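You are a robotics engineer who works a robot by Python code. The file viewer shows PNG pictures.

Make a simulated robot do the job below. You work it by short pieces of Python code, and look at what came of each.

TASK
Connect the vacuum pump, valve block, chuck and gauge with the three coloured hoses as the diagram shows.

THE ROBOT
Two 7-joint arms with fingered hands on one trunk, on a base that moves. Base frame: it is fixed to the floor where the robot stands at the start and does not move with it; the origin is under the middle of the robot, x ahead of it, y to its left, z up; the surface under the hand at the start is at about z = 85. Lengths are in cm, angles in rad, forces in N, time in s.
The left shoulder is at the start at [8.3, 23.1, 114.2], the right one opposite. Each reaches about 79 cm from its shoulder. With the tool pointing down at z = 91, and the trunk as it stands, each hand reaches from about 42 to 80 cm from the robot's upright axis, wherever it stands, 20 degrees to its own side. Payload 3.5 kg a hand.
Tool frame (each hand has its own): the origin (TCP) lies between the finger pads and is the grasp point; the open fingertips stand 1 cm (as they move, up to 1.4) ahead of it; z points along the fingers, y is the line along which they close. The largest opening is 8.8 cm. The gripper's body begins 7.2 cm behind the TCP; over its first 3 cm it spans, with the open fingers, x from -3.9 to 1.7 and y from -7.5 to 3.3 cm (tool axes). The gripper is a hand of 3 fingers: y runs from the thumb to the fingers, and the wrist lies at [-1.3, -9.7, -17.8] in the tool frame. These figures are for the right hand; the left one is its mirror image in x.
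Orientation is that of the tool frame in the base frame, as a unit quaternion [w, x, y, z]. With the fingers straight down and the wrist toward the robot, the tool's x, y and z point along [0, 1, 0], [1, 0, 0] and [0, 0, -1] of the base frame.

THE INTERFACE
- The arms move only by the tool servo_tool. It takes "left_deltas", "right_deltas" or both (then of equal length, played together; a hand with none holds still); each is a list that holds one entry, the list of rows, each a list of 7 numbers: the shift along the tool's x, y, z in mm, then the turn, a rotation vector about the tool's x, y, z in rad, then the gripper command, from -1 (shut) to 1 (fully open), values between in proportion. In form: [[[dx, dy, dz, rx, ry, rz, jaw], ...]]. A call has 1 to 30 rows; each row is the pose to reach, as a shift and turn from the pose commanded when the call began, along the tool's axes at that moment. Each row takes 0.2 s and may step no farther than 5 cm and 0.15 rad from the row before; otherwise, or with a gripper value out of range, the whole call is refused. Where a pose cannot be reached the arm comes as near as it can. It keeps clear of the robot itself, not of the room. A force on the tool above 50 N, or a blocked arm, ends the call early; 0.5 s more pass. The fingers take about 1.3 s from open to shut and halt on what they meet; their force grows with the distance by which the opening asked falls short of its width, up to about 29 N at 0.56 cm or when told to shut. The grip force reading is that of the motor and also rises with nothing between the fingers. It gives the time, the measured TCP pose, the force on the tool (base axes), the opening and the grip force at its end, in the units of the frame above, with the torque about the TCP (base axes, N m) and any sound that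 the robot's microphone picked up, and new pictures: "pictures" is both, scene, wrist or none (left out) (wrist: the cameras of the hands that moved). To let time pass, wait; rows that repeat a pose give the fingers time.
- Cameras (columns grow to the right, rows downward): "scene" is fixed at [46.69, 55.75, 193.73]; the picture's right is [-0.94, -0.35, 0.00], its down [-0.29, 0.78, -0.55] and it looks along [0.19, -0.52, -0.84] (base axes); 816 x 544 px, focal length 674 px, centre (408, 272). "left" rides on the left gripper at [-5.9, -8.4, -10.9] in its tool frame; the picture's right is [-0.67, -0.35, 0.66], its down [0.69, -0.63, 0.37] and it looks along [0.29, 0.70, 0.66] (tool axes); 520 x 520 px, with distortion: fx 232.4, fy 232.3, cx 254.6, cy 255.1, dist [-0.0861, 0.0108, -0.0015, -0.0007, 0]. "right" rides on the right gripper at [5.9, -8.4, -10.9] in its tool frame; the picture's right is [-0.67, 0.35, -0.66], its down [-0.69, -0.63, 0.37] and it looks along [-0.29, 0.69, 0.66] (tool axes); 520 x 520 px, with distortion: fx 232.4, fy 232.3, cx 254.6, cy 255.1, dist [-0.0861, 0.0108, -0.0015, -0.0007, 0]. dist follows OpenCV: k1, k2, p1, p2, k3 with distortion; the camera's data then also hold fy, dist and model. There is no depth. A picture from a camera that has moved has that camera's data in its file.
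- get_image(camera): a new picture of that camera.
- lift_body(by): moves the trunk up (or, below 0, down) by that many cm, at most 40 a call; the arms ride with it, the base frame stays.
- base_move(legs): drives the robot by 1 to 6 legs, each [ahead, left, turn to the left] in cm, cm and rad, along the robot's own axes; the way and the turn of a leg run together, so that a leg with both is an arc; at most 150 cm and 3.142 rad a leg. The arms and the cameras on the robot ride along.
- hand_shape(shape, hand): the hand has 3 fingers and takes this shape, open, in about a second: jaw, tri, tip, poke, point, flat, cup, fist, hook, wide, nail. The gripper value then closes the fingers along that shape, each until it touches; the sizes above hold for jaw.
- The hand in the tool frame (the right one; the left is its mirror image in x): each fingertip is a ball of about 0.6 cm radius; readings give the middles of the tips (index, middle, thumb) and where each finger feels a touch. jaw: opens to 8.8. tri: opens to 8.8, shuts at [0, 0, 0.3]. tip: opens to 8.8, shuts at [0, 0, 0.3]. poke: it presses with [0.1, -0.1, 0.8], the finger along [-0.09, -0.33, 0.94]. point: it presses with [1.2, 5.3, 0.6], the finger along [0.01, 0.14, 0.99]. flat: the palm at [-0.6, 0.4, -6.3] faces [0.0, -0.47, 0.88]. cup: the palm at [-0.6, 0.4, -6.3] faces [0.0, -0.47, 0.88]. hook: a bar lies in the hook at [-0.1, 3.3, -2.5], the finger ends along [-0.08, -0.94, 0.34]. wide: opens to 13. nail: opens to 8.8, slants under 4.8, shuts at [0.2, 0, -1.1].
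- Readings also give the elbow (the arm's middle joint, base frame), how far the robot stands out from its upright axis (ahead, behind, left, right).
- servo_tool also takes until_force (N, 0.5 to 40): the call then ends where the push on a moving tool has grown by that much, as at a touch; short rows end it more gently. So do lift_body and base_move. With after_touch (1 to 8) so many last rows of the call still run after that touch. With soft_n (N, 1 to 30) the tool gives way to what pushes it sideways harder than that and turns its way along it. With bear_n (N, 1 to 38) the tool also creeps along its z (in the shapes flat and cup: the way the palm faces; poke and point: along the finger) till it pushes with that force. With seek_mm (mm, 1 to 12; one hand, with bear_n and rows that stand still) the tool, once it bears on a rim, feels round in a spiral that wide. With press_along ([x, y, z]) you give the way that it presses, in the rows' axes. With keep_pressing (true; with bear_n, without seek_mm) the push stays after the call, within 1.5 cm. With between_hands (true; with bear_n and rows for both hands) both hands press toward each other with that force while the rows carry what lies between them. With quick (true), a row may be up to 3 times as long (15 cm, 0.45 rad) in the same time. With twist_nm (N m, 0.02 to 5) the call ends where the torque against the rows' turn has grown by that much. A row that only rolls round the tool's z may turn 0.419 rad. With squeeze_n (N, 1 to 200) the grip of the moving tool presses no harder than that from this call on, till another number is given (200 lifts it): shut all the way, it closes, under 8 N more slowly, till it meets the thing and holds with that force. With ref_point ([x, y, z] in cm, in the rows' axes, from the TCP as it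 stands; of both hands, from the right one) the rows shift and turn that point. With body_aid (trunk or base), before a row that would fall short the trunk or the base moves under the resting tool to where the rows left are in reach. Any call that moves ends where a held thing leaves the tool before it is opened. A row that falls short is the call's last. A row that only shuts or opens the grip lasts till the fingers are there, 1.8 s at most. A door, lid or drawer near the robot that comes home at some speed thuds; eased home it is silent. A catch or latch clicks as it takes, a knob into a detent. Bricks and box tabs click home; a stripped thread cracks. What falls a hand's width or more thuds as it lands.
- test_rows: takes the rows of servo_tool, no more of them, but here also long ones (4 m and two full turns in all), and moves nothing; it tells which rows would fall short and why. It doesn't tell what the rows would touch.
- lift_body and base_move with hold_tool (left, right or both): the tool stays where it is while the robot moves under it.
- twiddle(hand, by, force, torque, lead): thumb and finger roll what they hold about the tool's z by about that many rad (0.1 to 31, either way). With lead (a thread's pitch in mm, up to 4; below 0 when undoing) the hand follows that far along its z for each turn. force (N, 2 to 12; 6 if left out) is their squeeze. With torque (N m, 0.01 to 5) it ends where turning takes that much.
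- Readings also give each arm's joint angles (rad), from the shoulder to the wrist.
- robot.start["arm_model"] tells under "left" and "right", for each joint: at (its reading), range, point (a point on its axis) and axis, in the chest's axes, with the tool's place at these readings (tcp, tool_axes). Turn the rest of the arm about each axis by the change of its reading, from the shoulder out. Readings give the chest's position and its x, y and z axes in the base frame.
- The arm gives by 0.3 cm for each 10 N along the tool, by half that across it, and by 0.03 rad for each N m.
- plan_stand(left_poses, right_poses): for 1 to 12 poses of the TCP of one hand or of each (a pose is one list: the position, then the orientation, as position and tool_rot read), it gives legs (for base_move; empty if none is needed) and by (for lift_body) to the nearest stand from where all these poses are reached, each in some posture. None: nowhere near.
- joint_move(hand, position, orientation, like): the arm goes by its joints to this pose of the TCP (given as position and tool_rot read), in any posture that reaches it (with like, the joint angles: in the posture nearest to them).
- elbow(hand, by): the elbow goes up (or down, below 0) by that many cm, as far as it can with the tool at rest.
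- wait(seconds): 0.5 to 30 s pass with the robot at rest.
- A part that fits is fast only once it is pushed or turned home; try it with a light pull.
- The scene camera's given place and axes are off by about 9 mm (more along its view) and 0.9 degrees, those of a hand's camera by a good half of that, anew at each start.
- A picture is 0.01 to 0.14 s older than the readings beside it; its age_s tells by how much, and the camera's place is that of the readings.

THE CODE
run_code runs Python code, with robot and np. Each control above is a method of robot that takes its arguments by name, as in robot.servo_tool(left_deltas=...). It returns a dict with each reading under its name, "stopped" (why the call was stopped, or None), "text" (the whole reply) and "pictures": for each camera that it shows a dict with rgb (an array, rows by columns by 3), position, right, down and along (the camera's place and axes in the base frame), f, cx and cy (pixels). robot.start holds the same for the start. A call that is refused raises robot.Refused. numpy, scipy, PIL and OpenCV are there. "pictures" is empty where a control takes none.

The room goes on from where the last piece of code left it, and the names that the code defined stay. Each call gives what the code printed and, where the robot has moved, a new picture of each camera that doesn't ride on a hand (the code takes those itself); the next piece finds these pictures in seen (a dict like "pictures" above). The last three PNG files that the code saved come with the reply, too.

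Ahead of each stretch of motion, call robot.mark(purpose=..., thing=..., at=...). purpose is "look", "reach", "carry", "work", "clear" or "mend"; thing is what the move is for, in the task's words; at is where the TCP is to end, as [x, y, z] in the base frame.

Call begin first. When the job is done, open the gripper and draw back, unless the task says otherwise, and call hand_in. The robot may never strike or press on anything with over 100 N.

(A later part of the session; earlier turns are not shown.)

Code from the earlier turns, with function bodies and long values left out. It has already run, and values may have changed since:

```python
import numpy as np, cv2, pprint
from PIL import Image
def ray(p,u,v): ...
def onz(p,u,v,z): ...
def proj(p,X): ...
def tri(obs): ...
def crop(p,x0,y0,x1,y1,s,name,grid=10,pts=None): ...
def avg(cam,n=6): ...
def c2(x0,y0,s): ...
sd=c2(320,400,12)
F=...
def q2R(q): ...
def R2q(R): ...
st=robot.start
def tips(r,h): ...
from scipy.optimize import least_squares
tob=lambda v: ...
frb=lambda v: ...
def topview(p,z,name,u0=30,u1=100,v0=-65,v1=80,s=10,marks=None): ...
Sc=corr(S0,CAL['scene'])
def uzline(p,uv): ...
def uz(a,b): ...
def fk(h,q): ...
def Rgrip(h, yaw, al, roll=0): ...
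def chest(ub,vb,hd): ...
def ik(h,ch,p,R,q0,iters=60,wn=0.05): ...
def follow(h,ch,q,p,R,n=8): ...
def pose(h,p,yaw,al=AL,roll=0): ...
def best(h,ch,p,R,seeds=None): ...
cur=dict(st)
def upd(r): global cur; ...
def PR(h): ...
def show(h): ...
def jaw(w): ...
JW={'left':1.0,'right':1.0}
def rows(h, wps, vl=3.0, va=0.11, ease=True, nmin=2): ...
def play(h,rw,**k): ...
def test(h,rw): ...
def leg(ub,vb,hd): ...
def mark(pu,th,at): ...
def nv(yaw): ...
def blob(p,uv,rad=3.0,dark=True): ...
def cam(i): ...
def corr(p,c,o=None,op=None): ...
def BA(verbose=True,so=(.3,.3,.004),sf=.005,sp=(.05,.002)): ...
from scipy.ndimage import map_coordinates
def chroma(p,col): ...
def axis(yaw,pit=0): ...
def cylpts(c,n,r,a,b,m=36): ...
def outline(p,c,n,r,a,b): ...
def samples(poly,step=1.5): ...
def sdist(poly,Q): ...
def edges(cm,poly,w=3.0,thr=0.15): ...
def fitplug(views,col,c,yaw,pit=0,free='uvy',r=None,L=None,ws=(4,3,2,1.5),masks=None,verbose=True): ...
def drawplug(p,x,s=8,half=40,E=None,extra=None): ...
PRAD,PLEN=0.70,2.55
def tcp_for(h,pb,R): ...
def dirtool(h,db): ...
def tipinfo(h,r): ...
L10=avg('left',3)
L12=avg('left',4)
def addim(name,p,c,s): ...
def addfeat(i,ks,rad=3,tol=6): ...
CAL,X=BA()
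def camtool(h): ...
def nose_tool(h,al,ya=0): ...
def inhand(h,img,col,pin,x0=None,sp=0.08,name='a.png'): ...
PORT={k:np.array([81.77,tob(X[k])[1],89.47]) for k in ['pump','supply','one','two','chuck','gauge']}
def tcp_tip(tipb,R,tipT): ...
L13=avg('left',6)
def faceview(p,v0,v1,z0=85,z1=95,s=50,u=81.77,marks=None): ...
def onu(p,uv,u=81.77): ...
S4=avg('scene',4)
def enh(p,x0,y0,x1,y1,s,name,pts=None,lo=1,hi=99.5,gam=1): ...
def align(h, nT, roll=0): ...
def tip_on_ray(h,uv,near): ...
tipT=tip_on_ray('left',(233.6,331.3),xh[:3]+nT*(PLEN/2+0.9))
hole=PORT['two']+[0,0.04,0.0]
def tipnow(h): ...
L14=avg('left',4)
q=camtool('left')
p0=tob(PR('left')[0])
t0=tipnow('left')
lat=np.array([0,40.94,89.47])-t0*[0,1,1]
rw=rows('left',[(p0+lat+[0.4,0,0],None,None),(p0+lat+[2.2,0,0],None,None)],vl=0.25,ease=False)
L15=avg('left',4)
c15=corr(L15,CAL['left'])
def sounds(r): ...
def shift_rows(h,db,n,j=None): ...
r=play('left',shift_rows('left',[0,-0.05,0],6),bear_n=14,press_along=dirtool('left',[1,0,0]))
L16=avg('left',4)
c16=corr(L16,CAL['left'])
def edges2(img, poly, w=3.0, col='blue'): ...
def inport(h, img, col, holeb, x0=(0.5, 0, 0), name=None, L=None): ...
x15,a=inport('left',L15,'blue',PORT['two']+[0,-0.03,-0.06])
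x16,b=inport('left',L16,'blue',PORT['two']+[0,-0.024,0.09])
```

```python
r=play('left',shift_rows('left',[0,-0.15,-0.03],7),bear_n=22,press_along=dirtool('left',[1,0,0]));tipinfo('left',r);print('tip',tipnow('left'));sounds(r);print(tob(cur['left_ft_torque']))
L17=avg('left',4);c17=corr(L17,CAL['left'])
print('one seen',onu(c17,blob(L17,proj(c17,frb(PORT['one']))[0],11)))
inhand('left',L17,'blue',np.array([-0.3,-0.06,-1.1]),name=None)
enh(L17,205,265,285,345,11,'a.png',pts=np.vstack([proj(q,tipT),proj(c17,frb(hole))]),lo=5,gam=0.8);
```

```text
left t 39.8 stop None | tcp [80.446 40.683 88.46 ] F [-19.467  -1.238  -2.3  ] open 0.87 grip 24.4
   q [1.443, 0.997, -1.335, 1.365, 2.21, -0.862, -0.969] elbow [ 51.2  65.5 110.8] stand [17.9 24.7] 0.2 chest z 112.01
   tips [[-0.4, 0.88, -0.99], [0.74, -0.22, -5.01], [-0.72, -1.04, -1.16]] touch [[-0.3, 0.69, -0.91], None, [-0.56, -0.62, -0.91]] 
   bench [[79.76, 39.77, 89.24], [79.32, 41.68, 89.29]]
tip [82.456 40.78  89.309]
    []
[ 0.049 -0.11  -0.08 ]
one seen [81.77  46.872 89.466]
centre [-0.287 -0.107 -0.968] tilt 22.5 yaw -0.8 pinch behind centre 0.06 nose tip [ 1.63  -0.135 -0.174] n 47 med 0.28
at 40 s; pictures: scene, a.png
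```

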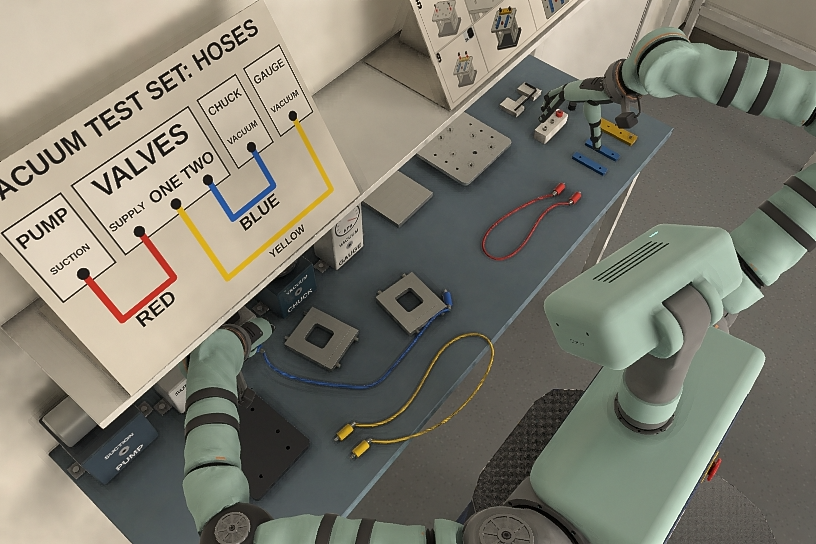

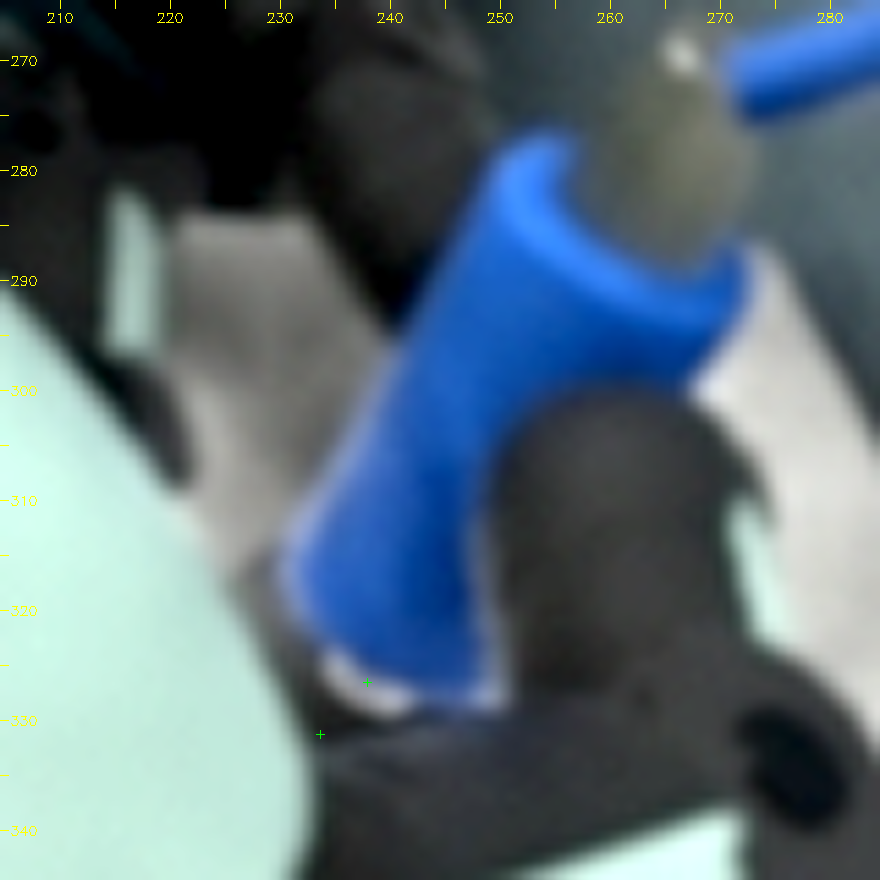

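```python
r=play('left',shift_rows('left',[0,0,0],3),bear_n=24,seek_mm=3,press_along=dirtool('left',[1,0,0]));tipinfo('left',r);print('tip',tipnow('left'));print(tob(cur['left_ft_torque']))
print([k for k in r.keys() if k not in st]);print('\n'.join(l for l in r['text'].split('\n') if not l.startswith(('left_','right_'))))
L18=avg('left',4);c18=corr(L18,CAL['left'])
print('one seen',onu(c18,blob(L18,proj(c18,frb(PORT['one']))[0],11)))
inhand('left',L18,'blue',np.array([-0.3,-0.06,-1.1]),name=None)
enh(L18,205,265,285,345,11,'a.png',pts=np.vstack([proj(q,tipT),proj(c18,frb(hole))]),lo=5,gam=0.8);
```

```text
left t 56.2 stop None | tcp [80.453 40.357 88.43 ] F [-8.327  0.82   1.4  ] open 0.8 grip 24.2
   q [1.421, 0.974, -1.281, 1.326, 2.248, -0.944, -0.962] elbow [ 51.6  65.  110.3] stand [17.9 24.7] 0.2 chest z 111.93
   tips [[-0.26, 0.82, -1.08], [0.74, -0.22, -5.01], [-0.72, -1.04, -1.16]] touch [[-0.37, 0.58, -1.05], None, [-0.7, -0.68, -1.12]] 
   bench [[79.89, 39.53, 89.38], [79.37, 41.38, 89.29]]
tip [82.498 40.438 89.191]
[-0.009 -0.067  0.02 ]
['left_mean force', 'left_touch', 'right_mean force', "left joints allow a turn about the tool's z of", 'the left tool went since the first touch']
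time: 56.2
left joints allow a turn about the tool's z of: [3.316, -0.349]
the left tool went since the first touch: [-0.07, -0.18, 0.0]
trunk travel left (down, up): [-19.8, 25.7]
robot x, y, heading: [25.03, 17.43, -0.33]
stands out: [63.8, 24.6, 47.0, 51.3]
chest position: [27.27, 16.7, 111.93]
chest axes: [[0.9306, -0.3218, -0.1745], [0.3269, 0.9451, 0.0004], [0.1648, -0.0574, 0.9847]]
one seen [81.77  46.809 89.346]
centre [-0.359 -0.112 -0.98 ] tilt 21.2 yaw -4.4 pinch behind centre -0.01 nose tip [ 1.57  -0.271 -0.232] n 54 med 0.27
at 56 s; pictures: scene, a.png
```

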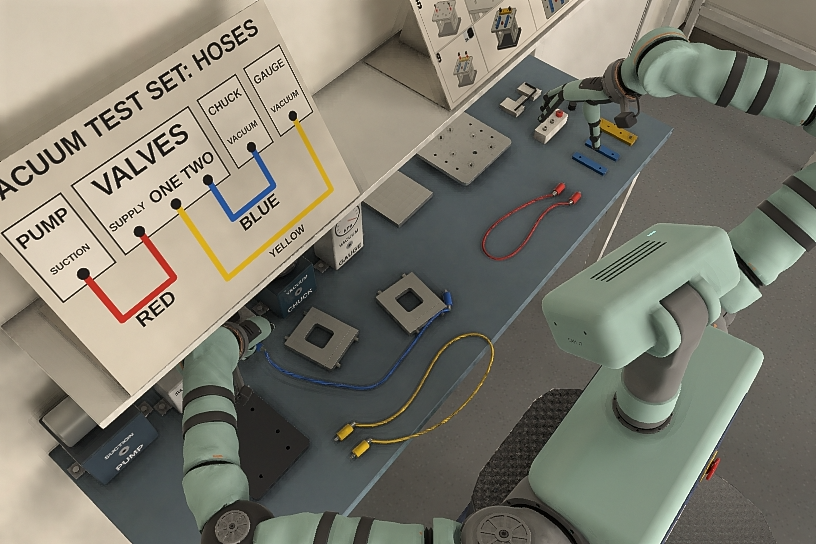

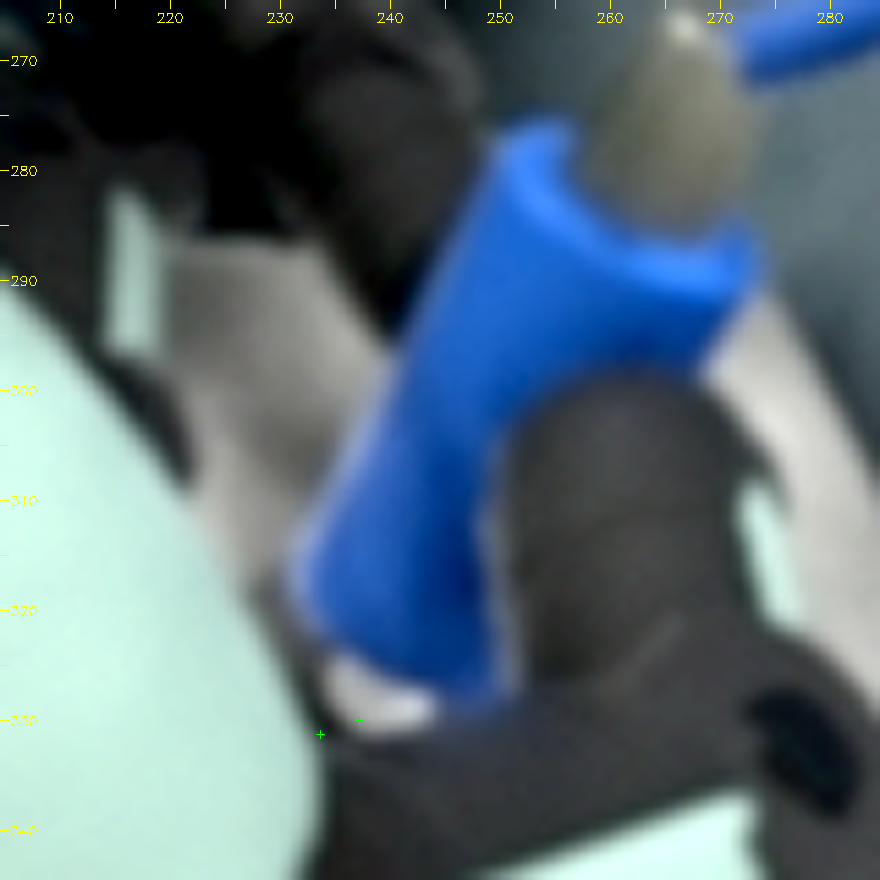

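```python
def ringfit(p,centre,r=0.9,u=81.77,w=0.35):
    # centre of a port's grey ring on the face plane, from its outer edge
    g=dict(p);a=p['rgb'].astype(np.float32).mean(2);c=np.array(centre[1:],float)
    for it in range(4):
        th=np.linspace(0,2*np.pi,48,endpoint=False);t=np.linspace(r-w,r+w,41)
        V=c[0]+np.outer(np.cos(th),t);Z=c[1]+np.outer(np.sin(th),t)
        uv=proj(p,frb(np.c_[np.full(V.size,u),V.ravel(),Z.ravel()]))
        val=map_coordinates(a,[uv[:,1],uv[:,0]],order=3).reshape(V.shape)
        gr=np.abs(val[:,6:]-val[:,:-6]);k=gr.argmax(1);rr=t[3:-3][k]
        Pp=c+np.c_[np.cos(th)*rr,np.sin(th)*rr]
        s=least_squares(lambda x:np.linalg.norm(Pp-x[:2],axis=1)-x[2],[*c,r],loss='cauchy',f_scale=.03);c=s.x[:2]
    return s.x
out=[]
for nm,im in [('14',L14),('15',L15),('16',L16),('17',L17),('18',L18)]:
    c=corr(im,CAL['left']);o=ringfit(c,PORT['one']);off=np.array([0,o[0]-PORT['one'][1],o[1]-PORT['one'][2]]);print(nm,o)
    c['position']=c['position']-frb(off)
    hv=PORT['one']+[0,-6.0,0]
    f=faceview(c,39.3,42.3,88,91,150).astype(float)
    f=np.clip(255*(f/170)**0.6,0,255).astype(np.uint8).copy()
    for rr in (0.3,0.9): cv2.circle(f,(int((42.3-hv[1])*150),int((91-hv[2])*150)),int(rr*150),(0,255,0),1,cv2.LINE_AA)
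    out.append(f)
print(ringfit(cam('L12'),PORT['one']),ringfit(cam('L12'),PORT['two']))
out.append(np.zeros_like(out[0]))
Image.fromarray(np.vstack([np.hstack(out[:3]),np.hstack(out[3:])])).save('a.png')
crop(L18,0,0,520,520,2,'b.png',grid=20);
```

```text
14 [46.934 89.471  0.9  ]
15 [46.73  89.419  0.9  ]
16 [46.735 89.571  0.9  ]
17 [46.86  89.473  0.913]
18 [46.797 89.356  0.914]
[46.825 89.4    0.896] [40.81  89.409  0.9  ]
at 56 s; pictures: a.png, b.png
```

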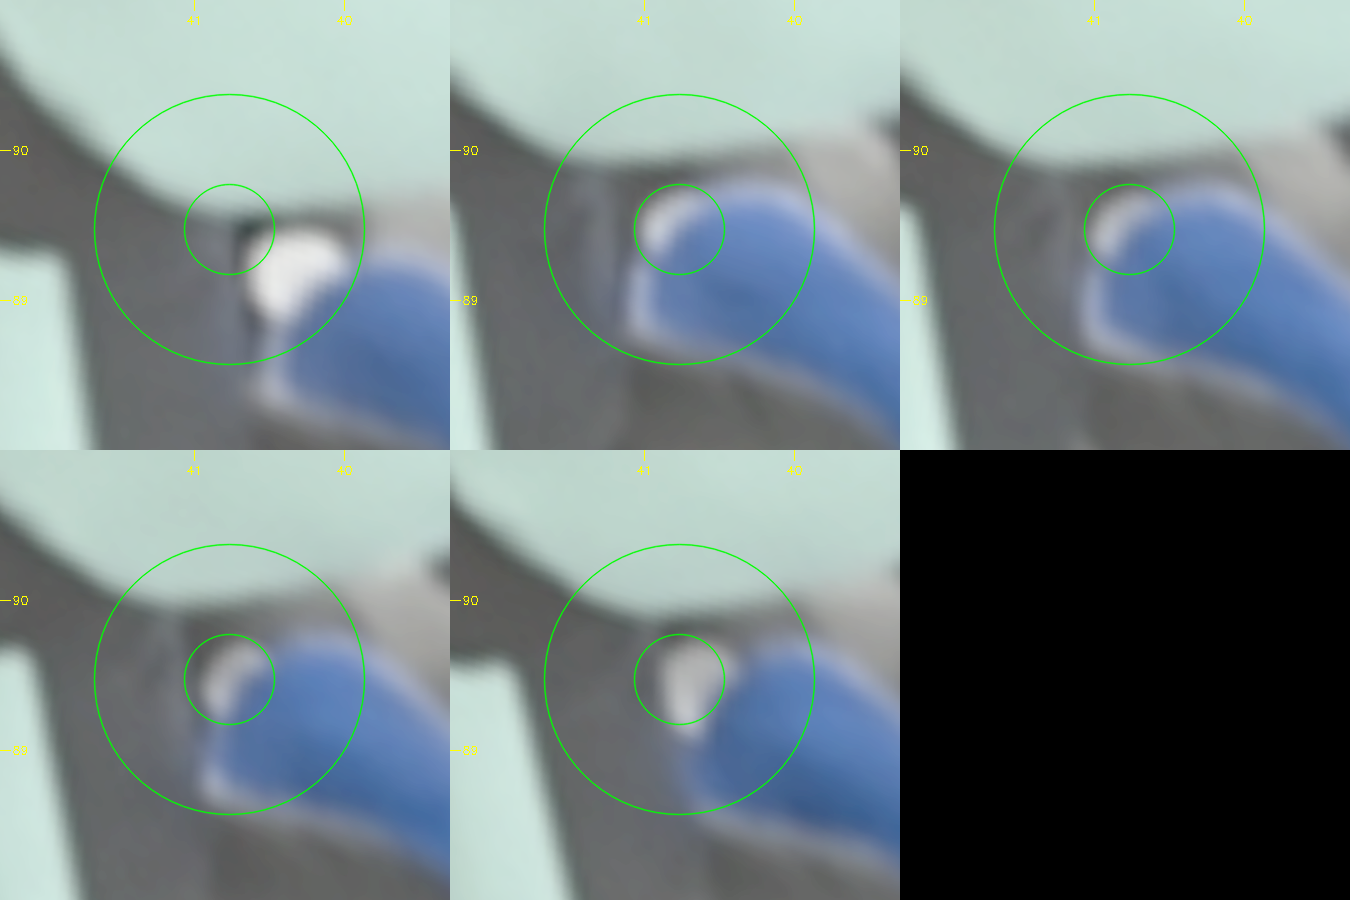

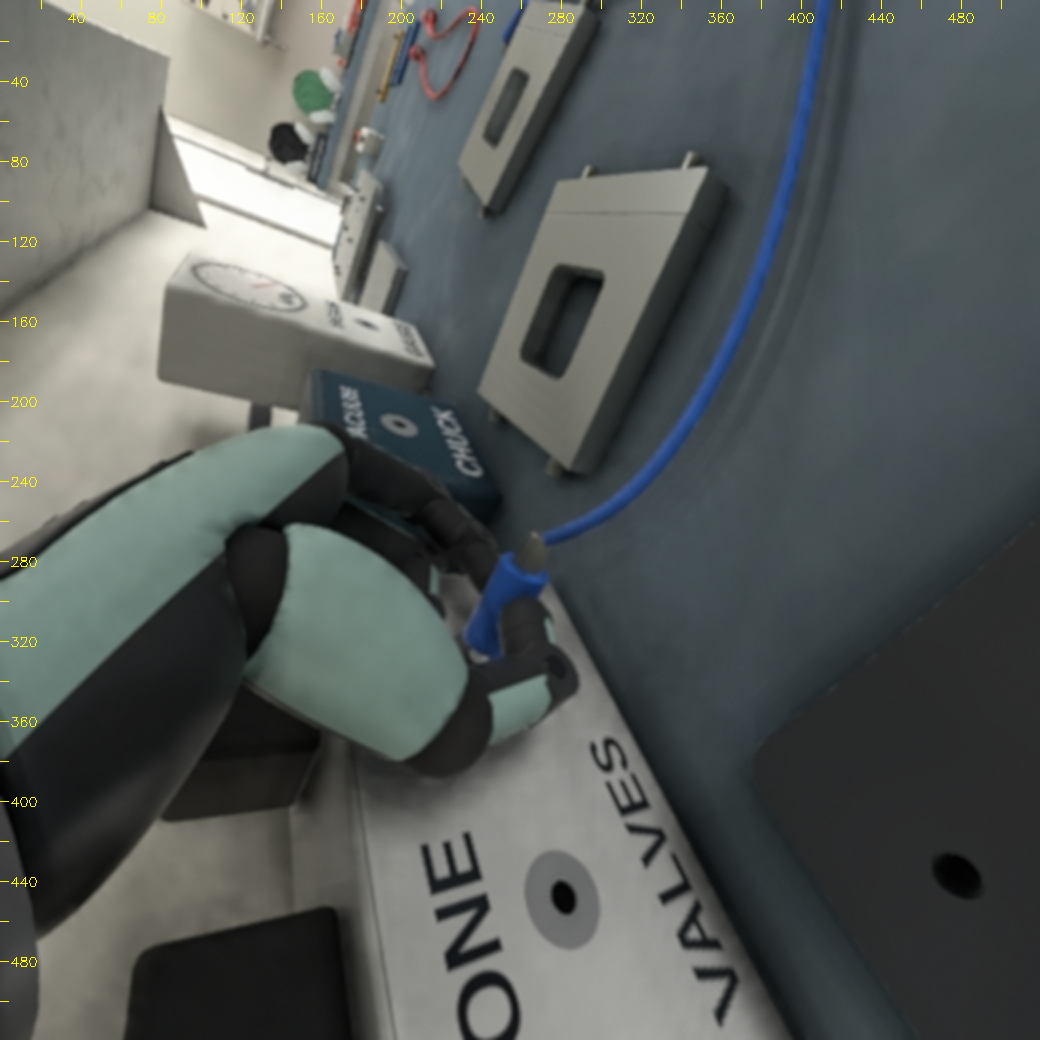

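```python
def portview(h,im,ref,target,name=None):
    c=corr(im,CAL[h]);o=ringfit(c,PORT[ref]);off=np.array([0,o[0]-PORT[ref][1],o[1]-PORT[ref][2]])
    c['position']=c['position']-frb(off);hv=PORT[target]
    f=faceview(c,hv[1]-2,hv[1]+2,hv[2]-2,hv[2]+2,130).astype(float);f=np.clip(255*(f/190)**0.6,0,255).astype(np.uint8).copy()
    for rr in (0.3,0.9): cv2.circle(f,(260,260),int(rr*130),(0,255,0),1,cv2.LINE_AA)
    print('   reg',off,o[2].round(2))
    if name: Image.fromarray(f).save(name)
    return f,off
def extra(r): print('   ',{k:r[k] for k in r if k not in st and not k.endswith('touch') or 'went' in k})
r=play('left',shift_rows('left',[0,0.22,0.0],10),bear_n=31,squeeze_n=200,press_along=dirtool('left',[1,0,0]));tipinfo('left',r);extra(r);print(tob(cur['left_ft_torque']))
L19=avg('left',4)
inhand('left',L19,'blue',np.array([-0.5,-0.06,-1.1]),name=None)
f,off=portview('left',L19,'one','two')
Image.fromarray(np.hstack([f,enh(L19,205,260,285,340,6.5,None,lo=5,gam=0.8)])).save('a.png')
```

```text
left t 58.5 stop None | tcp [80.968 40.43  88.54 ] F [-27.211  -4.237  -2.1  ] open 0.76 grip 28.8
   q [1.419, 0.944, -1.267, 1.269, 2.269, -0.974, -0.993] elbow [ 51.8  63.9 109.8] stand [17.9 24.7] 0.2 chest z 112.05
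   tips [[-0.26, 0.82, -1.08], [0.77, -0.26, -4.99], [-0.96, -0.93, -1.31]] touch [[-0.24, 0.65, -1.0], [1.48, 2.02, -2.4], [-0.87, -0.68, -1.26]] 
   bench [[80.39, 39.6, 89.49], [79.62, 41.34, 89.47]]
    {'left_mean force': [-23.69, 5.11, -0.76], 'right_mean force': [-0.29, -0.26, -0.1], "left joints allow a turn about the tool's z of": [1.222, -0.524]}
[ 0.022 -0.278 -0.12 ]
centre [-0.758 -0.027 -1.127] tilt 21.0 yaw -6.1 pinch behind centre -0.25 nose tip [ 1.168 -0.247 -0.387] n 57 med 0.24
   reg [ 0.     0.103 -0.18 ] 0.91
at 58 s; pictures: scene, a.png
```

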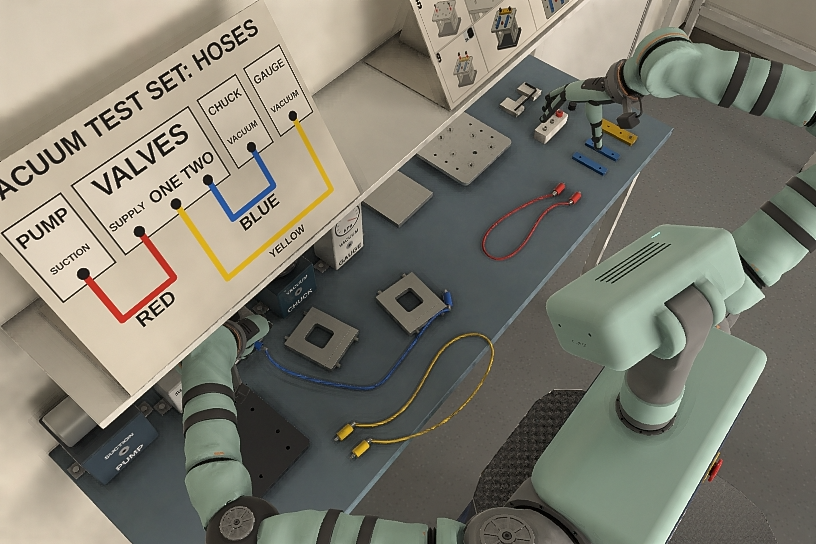

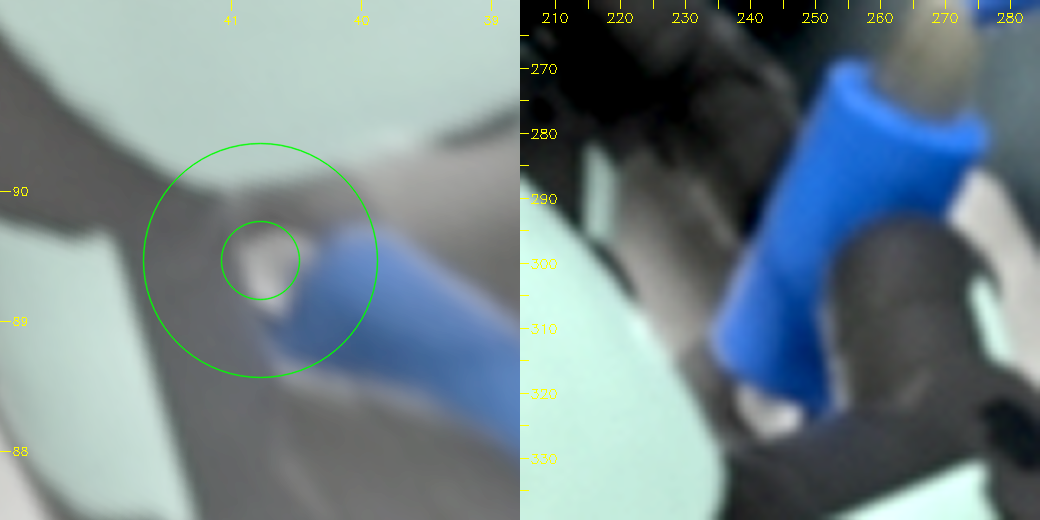

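```python
mark('mend','blue hose',[79.9,40.7,88.6])
d=np.array(dirtool('left',[-1,0,0]))*10
r=play('left',[[*map(float,d*s),0,0,0,-1] for s in (0.25,0.5,0.75,0.9,0.9,0.9)]);tipinfo('left',r);extra(r);print(tob(cur['left_ft_torque']),tob(r['left_mean force']))
L20=avg('left',5);S5=avg('scene',6);R5=avg('right',5)
inhand('left',L20,'blue',np.array([-0.5,-0.06,-1.1]),name=None)
f,off=portview('left',L20,'one','two')
Image.fromarray(np.hstack([f,enh(L20,205,260,285,340,6.5,None,lo=5,gam=0.8)])).save('a.png')
ax=frb(np.array([PORT['two']-[k,0,0] for k in range(6)]))
crop(corr(S5,CAL['scene']),230,320,290,380,15,'b.png',pts=proj(corr(S5,CAL['scene']),ax));
crop(corr(R5,CAL['right']),0,0,90,90,10,'c.png',pts=proj(corr(R5,CAL['right']),ax));
```

```text
left t 59.7 stop None | tcp [80.814 40.355 88.46 ] F [-8.239 -1.266  0.   ] open 0.72 grip 29.2
   q [1.417, 0.963, -1.269, 1.304, 2.255, -0.96, -0.972] elbow [ 51.3  64.7 110.2] stand [18.  24.7] 0.2 chest z 112.02
   tips [[-0.26, 0.82, -1.08], [0.77, -0.26, -4.99], [-0.9, -0.93, -1.36]] touch [[-0.22, 0.7, -1.01], None, [-0.75, -0.61, -1.12]] 
   bench [[80.25, 39.53, 89.41], [79.51, 41.26, 89.46]]
    {'left_mean force': [-9.36, 1.24, 1.4], 'right_mean force': [0.11, 0.72, 0.37], "left joints allow a turn about the tool's z of": [3.316, -0.524]}
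[ 0.036 -0.072 -0.06 ] [-9.25  -1.891  1.4  ]
centre [-0.644 -0.039 -1.102] tilt 22.3 yaw -4.4 pinch behind centre -0.14 nose tip [ 1.271 -0.199 -0.318] n 53 med 0.2
   reg [ 0.     0.013 -0.055] 0.9
at 60 s; pictures: scene, a.png, b.png, c.png
```

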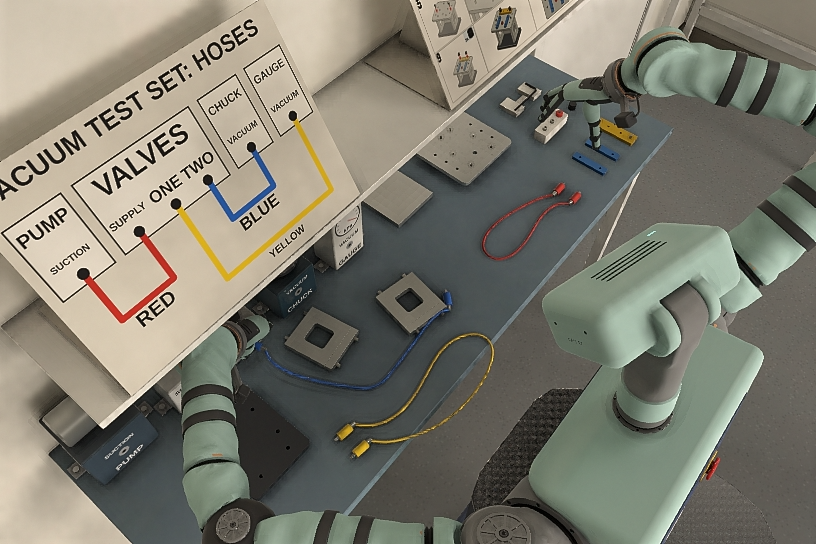

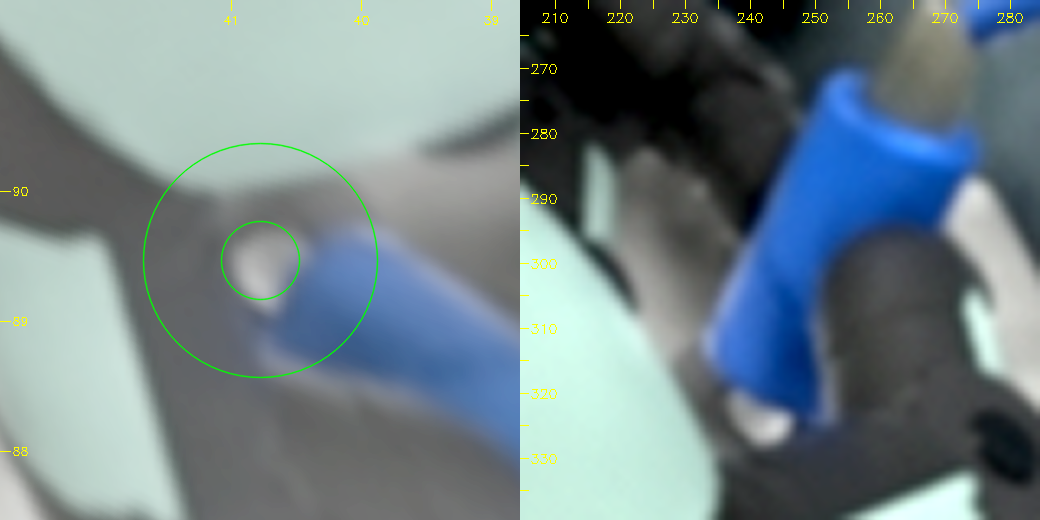

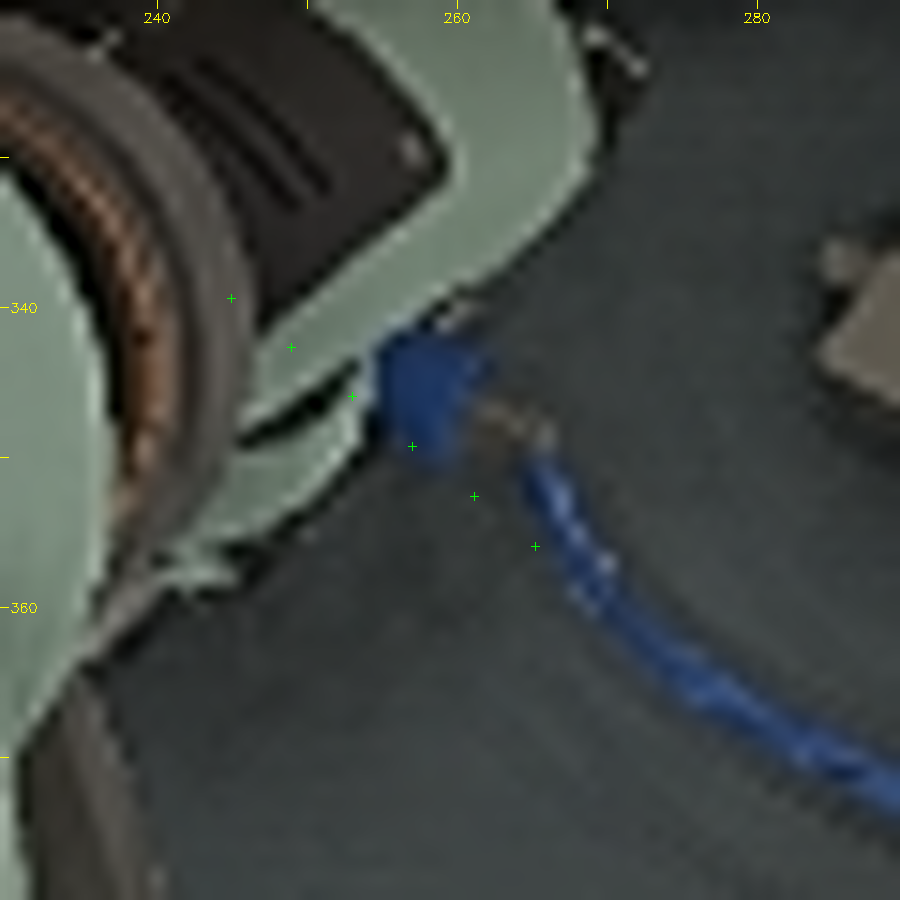

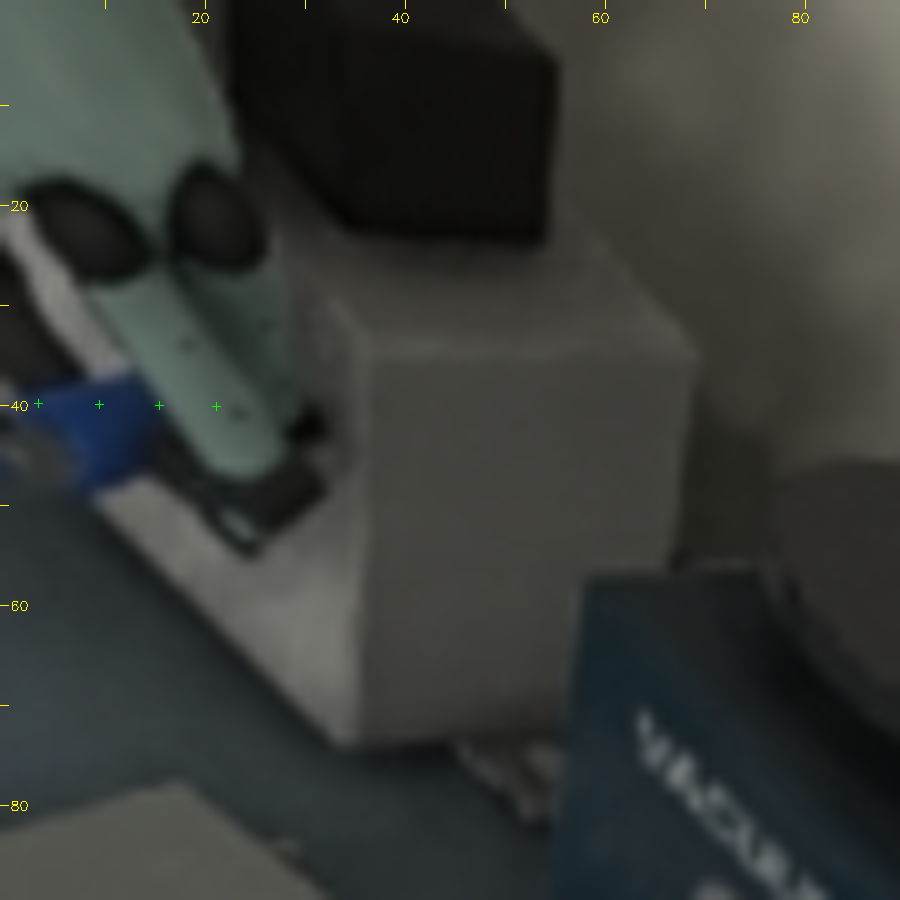

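```python
# state L13/S4: triangulate the tail from the scene and the hand camera
c13=corr(L13,CAL['left']);o=ringfit(c13,PORT['one']);off=np.array([0,o[0]-PORT['one'][1],o[1]-PORT['one'][2]]);c13['position']=c13['position']-frb(off)
s4=corr(S4,CAL['scene'])
cal_px=proj(s4,frb(PORT['two']))[0]-np.array(F['two']['S0']);print(cal_px)
a=enh(S4,250,342,280,372,20,None,lo=1,hi=90);b=enh(S5,248,333,278,363,20,None,lo=1,hi=85)
c=enh(L13,240,265,290,315,12,None);d=enh(L20,243,250,293,300,12,None)
Image.fromarray(np.vstack([np.hstack([a,b]),np.hstack([c,d])])).save('a.png')
Image.fromarray(np.hstack([enh(L12,440,150,520,230,8,None),enh(L10,250,205,330,285,8,None)])).save('b.png')
```

```text
[ 0.028 -0.331]
at 60 s; pictures: a.png, b.png
```

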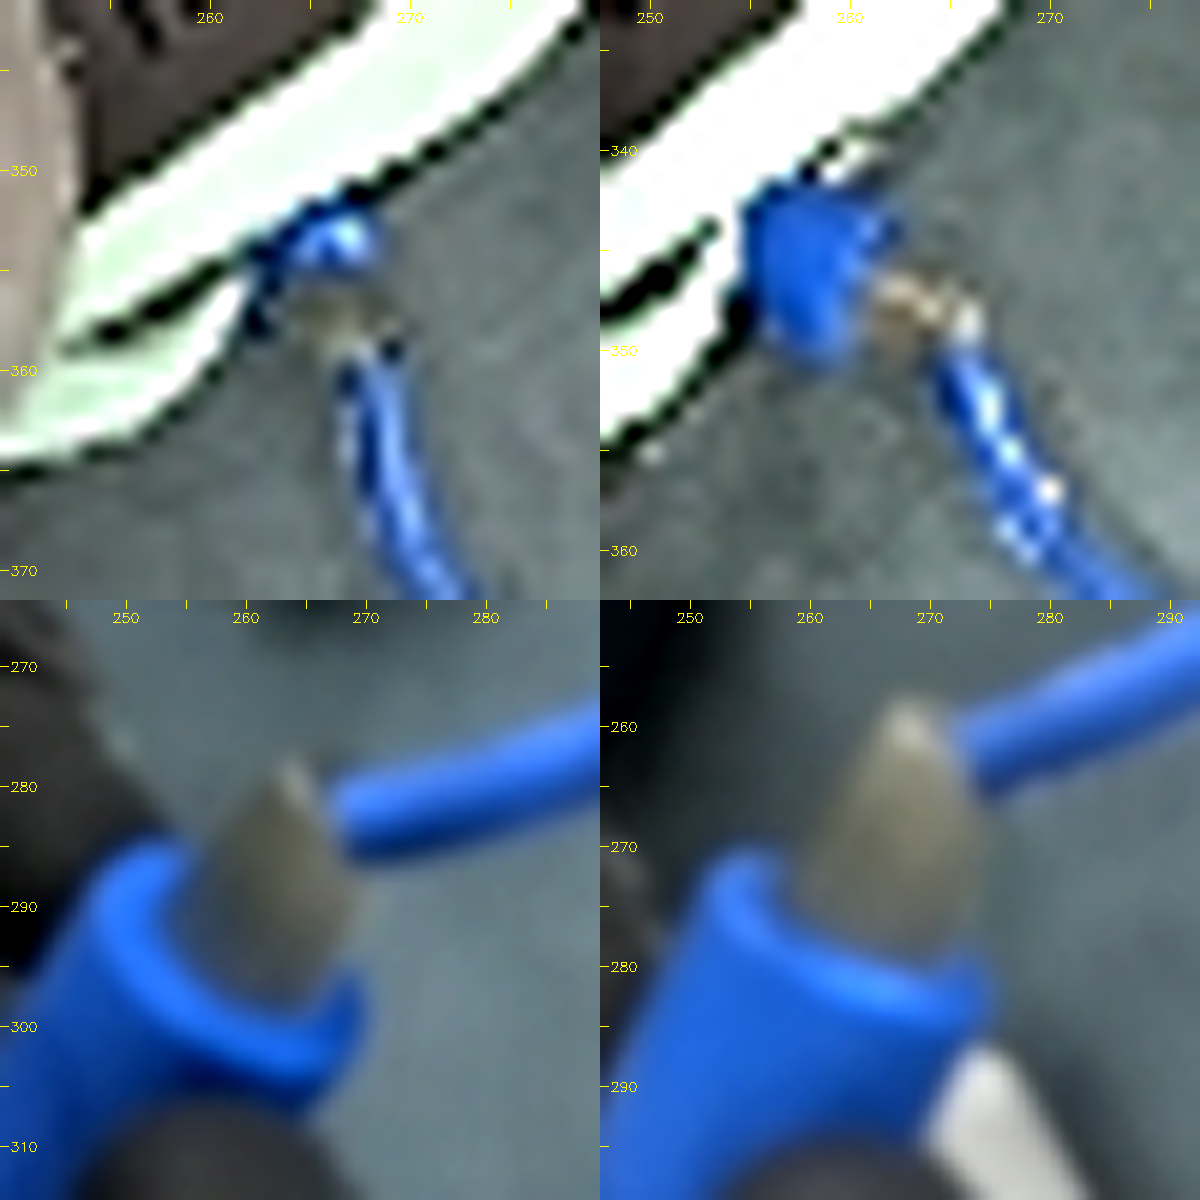

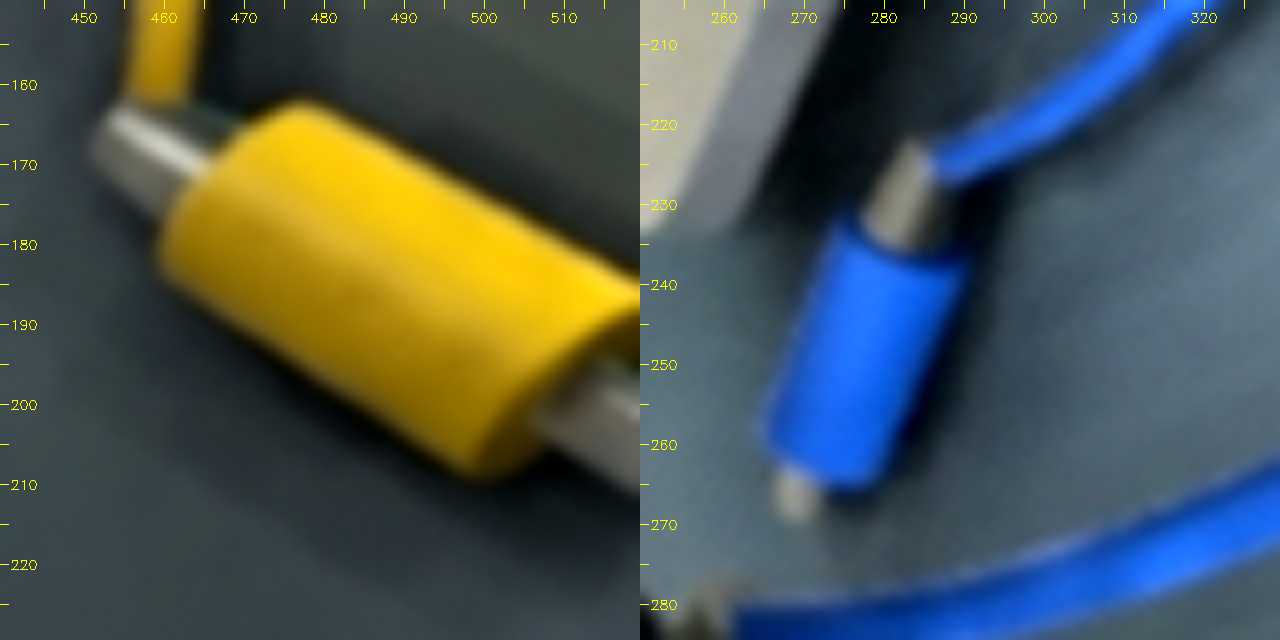

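```python
def regcam(h,im,ref):
    c=corr(im,CAL[h]);o=ringfit(c,PORT[ref]);off=np.array([0,o[0]-PORT[ref][1],o[1]-PORT[ref][2]]);c['position']=c['position']-frb(off);return c
c20=regcam('left',L20,'one')
T13,e=tri([(s4,267.7,358.7-.3),(c13,265.8,283)]);print('tail13',tob(T13),e)
o,d=ray(c13,233.3,331.5)
for Lt in (4.2,4.35,4.5):
    b=d@(o-T13);cc=(o-T13)@(o-T13)-Lt**2;t=-b+np.sqrt(b*b-cc);N=o+d*t;a=tob(N-T13)/Lt;print(Lt,tob(N),np.degrees(np.arctan2(a[1],a[0])),np.degrees(np.arcsin(a[2])))
T20,e=tri([(corr(S5,CAL['scene']),265,349.3-.3),(c20,271,262.5)]);a=PORT['two']-tob(T20);print('tail20',tob(T20),e,np.linalg.norm(a),np.degrees(np.arctan2(a[1],a[0])),np.degrees(np.arcsin(a[2]/np.linalg.norm(a))))
# the lying plugs' lengths
c10=corr(L10,CAL['left']);c12=cam('L12')
print([tob(onz(c10,*uv,85.85)) for uv in [(285.3,224.3),(282.3,233),(269,266.7)]])
print([tob(onz(c12,*uv,85.85)) for uv in [(455.5,165),(469,173.5),(512,198)]])
print([tob(onz(Sc,*sd(*uv),85.85)) for uv in [(418,283),(180,480),(612,468),(372,690)]])
```

```text
tail13 [76.197 40.774 89.258] [0.02, 0.02]
4.2 [80.379 40.383 89.282] -5.338373307455168 0.3276792796485592
4.35 [80.517 40.271 89.184] -6.639467572012034 -0.9765754975091707
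4.5 [80.652 40.162 89.089] -7.821991831563767 -2.1607120148655596
tail20 [77.862 39.789 89.193] [0.03, 0.03] 4.040538706461394 14.19998549290759 3.93427635950729
[array([ 73.038, -17.005,  85.85 ]), array([ 72.893, -16.272,  85.85 ]), array([ 72.459, -12.971,  85.85 ])]
[array([58.2  , 39.023, 85.85 ]), array([58.339, 39.998, 85.85 ]), array([58.582, 42.597, 85.85 ])]
[array([57.956, 39.142, 85.85 ]), array([58.565, 43.337, 85.85 ]), array([54.133, 39.419, 85.85 ]), array([54.58 , 43.831, 85.85 ])]
at 60 s; pictures: none, as the robot has not moved
```

```python
pinT=np.array([-0.49,0.04,-1.07])
p,R=PR('left');pb=tob(p+R@pinT);print(pb)
R1_=Rgrip('left',0,27);R2_=Rgrip('left',-3,45)
t1=np.array([pb[0]-0.2,40.76,89.42]);t2=np.array([pb[0]-0.2,40.78,89.45])
rw=rows('left',[(t1-tob(R1_@pinT),R1_,None),(t2-tob(R2_@pinT),R2_,None)],vl=0.2,va=0.05)
test('left',rw)
r=play('left',rw,squeeze_n=10);tipinfo('left',r);extra(r)
L21=avg('left',5);S6=avg('scene',6);R6=avg('right',5)
crop(L21,130,200,390,520,3,'a.png',pts=proj(corr(L21,CAL['left']),ax))
crop(corr(S6,CAL['scene']),230,320,290,380,15,'b.png',pts=proj(corr(S6,CAL['scene']),ax));
crop(corr(R6,CAL['right']),0,0,90,90,10,'c.png',pts=proj(corr(R6,CAL['right']),ax));
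```

```text
[80.015 40.302 89.323]
12 rows: every row is in reach
left fingertips at the last pose, as now bent (base frame): [[88.7, 11.8, 89.5], [87.3, 13.5, 93.0], [88.9, 13.6, 89.2]]
left t 62.4 stop None | tcp [80.865 40.881 88.94 ] F [-5.375 -2.814 -1.2  ] open 0.93 grip 9.6
   q [1.281, 1.114, -1.251, 1.628, 1.735, -0.443, -1.108] elbow [ 48.   68.9 109.3] stand [17.9 24.7] 0.2 chest z 112.07
   tips [[-0.34, 1.11, -0.93], [0.77, -0.26, -4.99], [-0.72, -0.98, -1.15]] touch [[-0.05, 0.64, -0.73], None, [-0.68, -0.64, -1.01]] 
   bench [[79.91, 39.82, 89.35], [79.59, 41.93, 89.24]]
    {"left joints allow a turn about the tool's z of": [4.538, -0.175]}
at 62 s; pictures: scene, a.png, b.png, c.png
```

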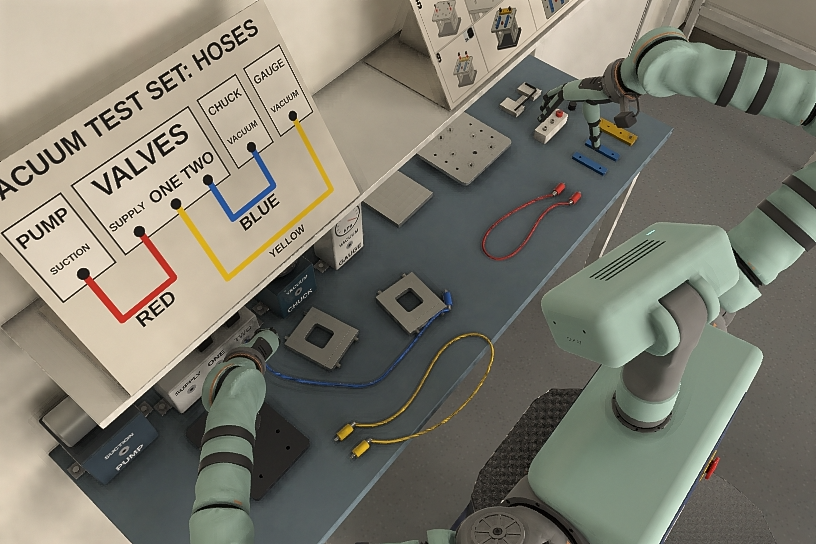

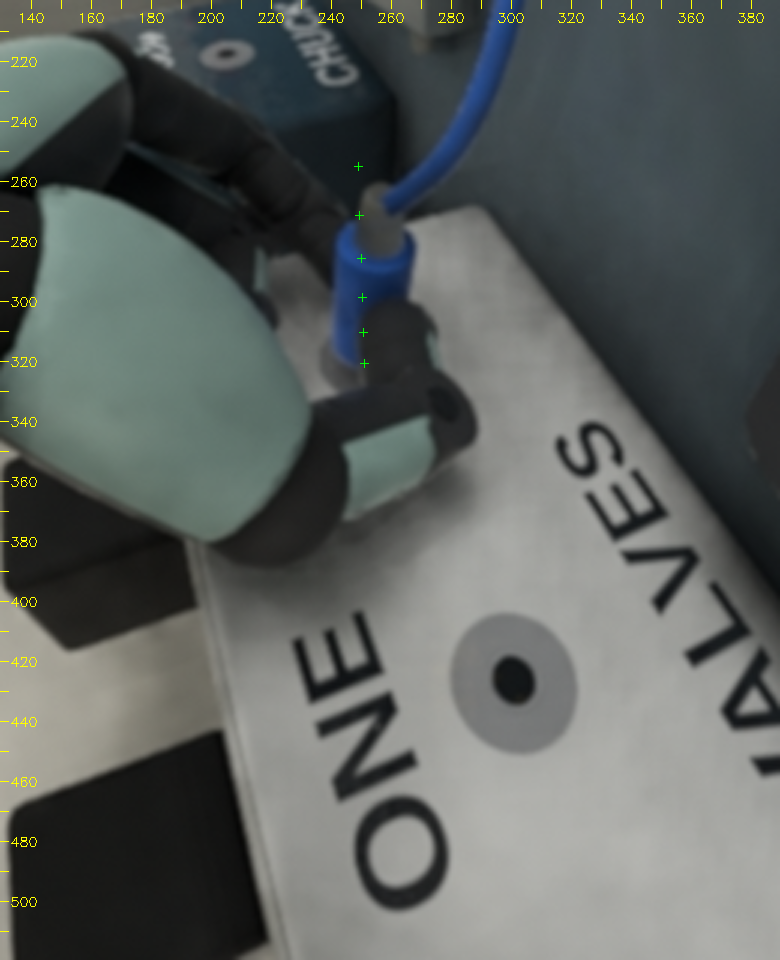

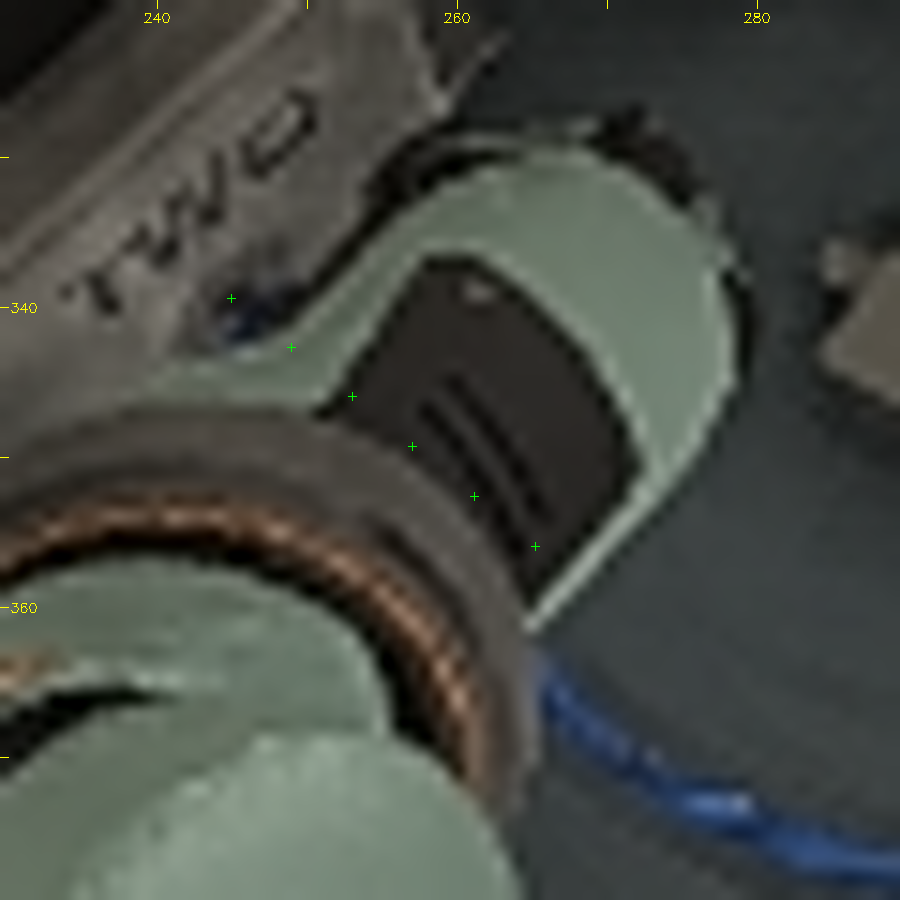

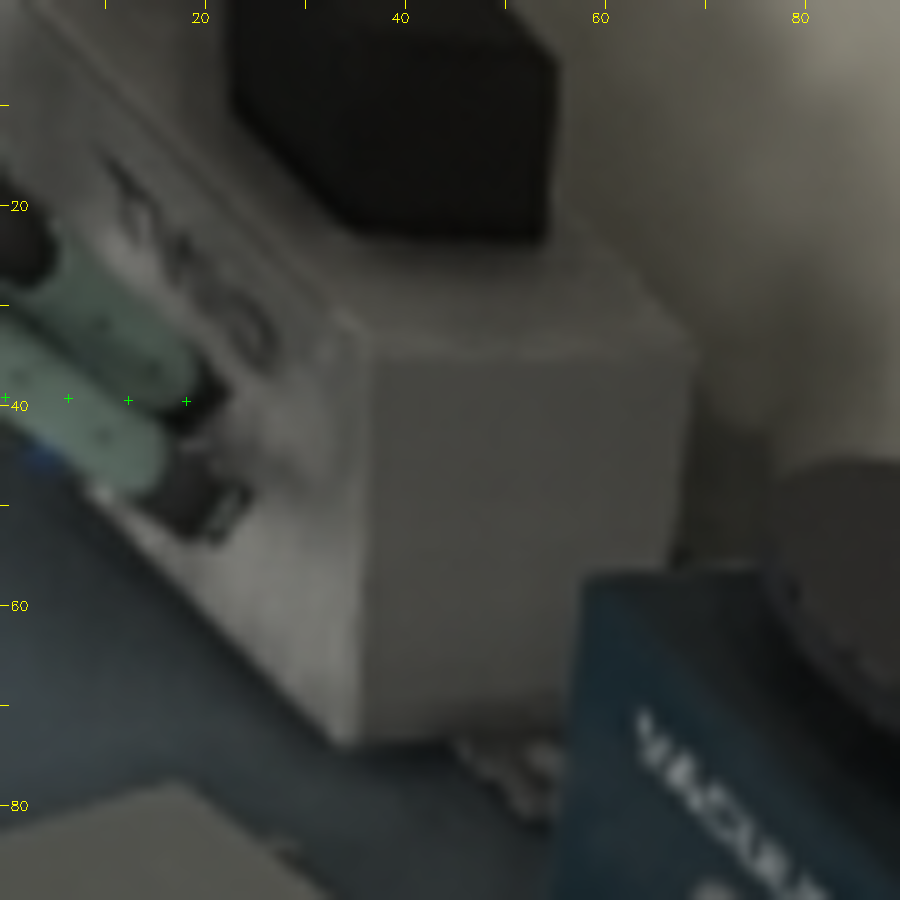

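```python
def taildir(c,uv,holeb,Lt=4.04):
    o,d=ray(c,*uv);H=frb(holeb);b=d@(o-H);cc=(o-H)@(o-H)-Lt**2;t=-b-np.sqrt(b*b-cc);T=tob(o+d*t);a=(holeb-T)/Lt
    print('   tail',T,'yaw %.1f pitch %.1f'%(np.degrees(np.arctan2(a[1],a[0])),np.degrees(np.arcsin(a[2]))));return T
def overlay(c,holeb,gap,name,yaw=0,pit=0,s=9,half=50):
    n=axis(yaw,pit);cb=tob(frb(holeb)-n*(gap+PLEN/2));t=np.linspace(0,6.28,24)
    u,v=proj(c,frb(cb))[0];x0,y0=int(u-half),int(v-half)
    im=crop(c,x0,y0,x0+2*half,y0+2*half,s,None,pts=np.vstack([proj(c,frb(holeb+0.9*np.c_[0*t,np.cos(t),np.sin(t)])),proj(c,frb(cb)-n*(PLEN/2+0.92))]));im=np.clip(255*(im/255.)**0.65,0,255).astype(np.uint8)
    for r,a,b,colr in [(PRAD,-PLEN/2,PLEN/2,(0,255,0)),(PRAD,-PLEN/2-.001,-PLEN/2,(0,255,255))]:
        po=(outline(c,frb(cb),n,r,a,b)-[x0,y0]+.5)*s;cv2.polylines(im,[(po*16).astype(np.int32)],True,colr,1,cv2.LINE_AA,4)
    if name: Image.fromarray(im).save(name)
    return im
c21=regcam('left',L21,'one')
T=taildir(c21,(256.3,267.5),PORT['two'])
overlay(c21,PORT['two'],0.57,'a.png');
```

```text
tail [77.746 40.749 89.11 ] yaw 0.4 pitch 5.1
at 62 s; pictures: a.png
```

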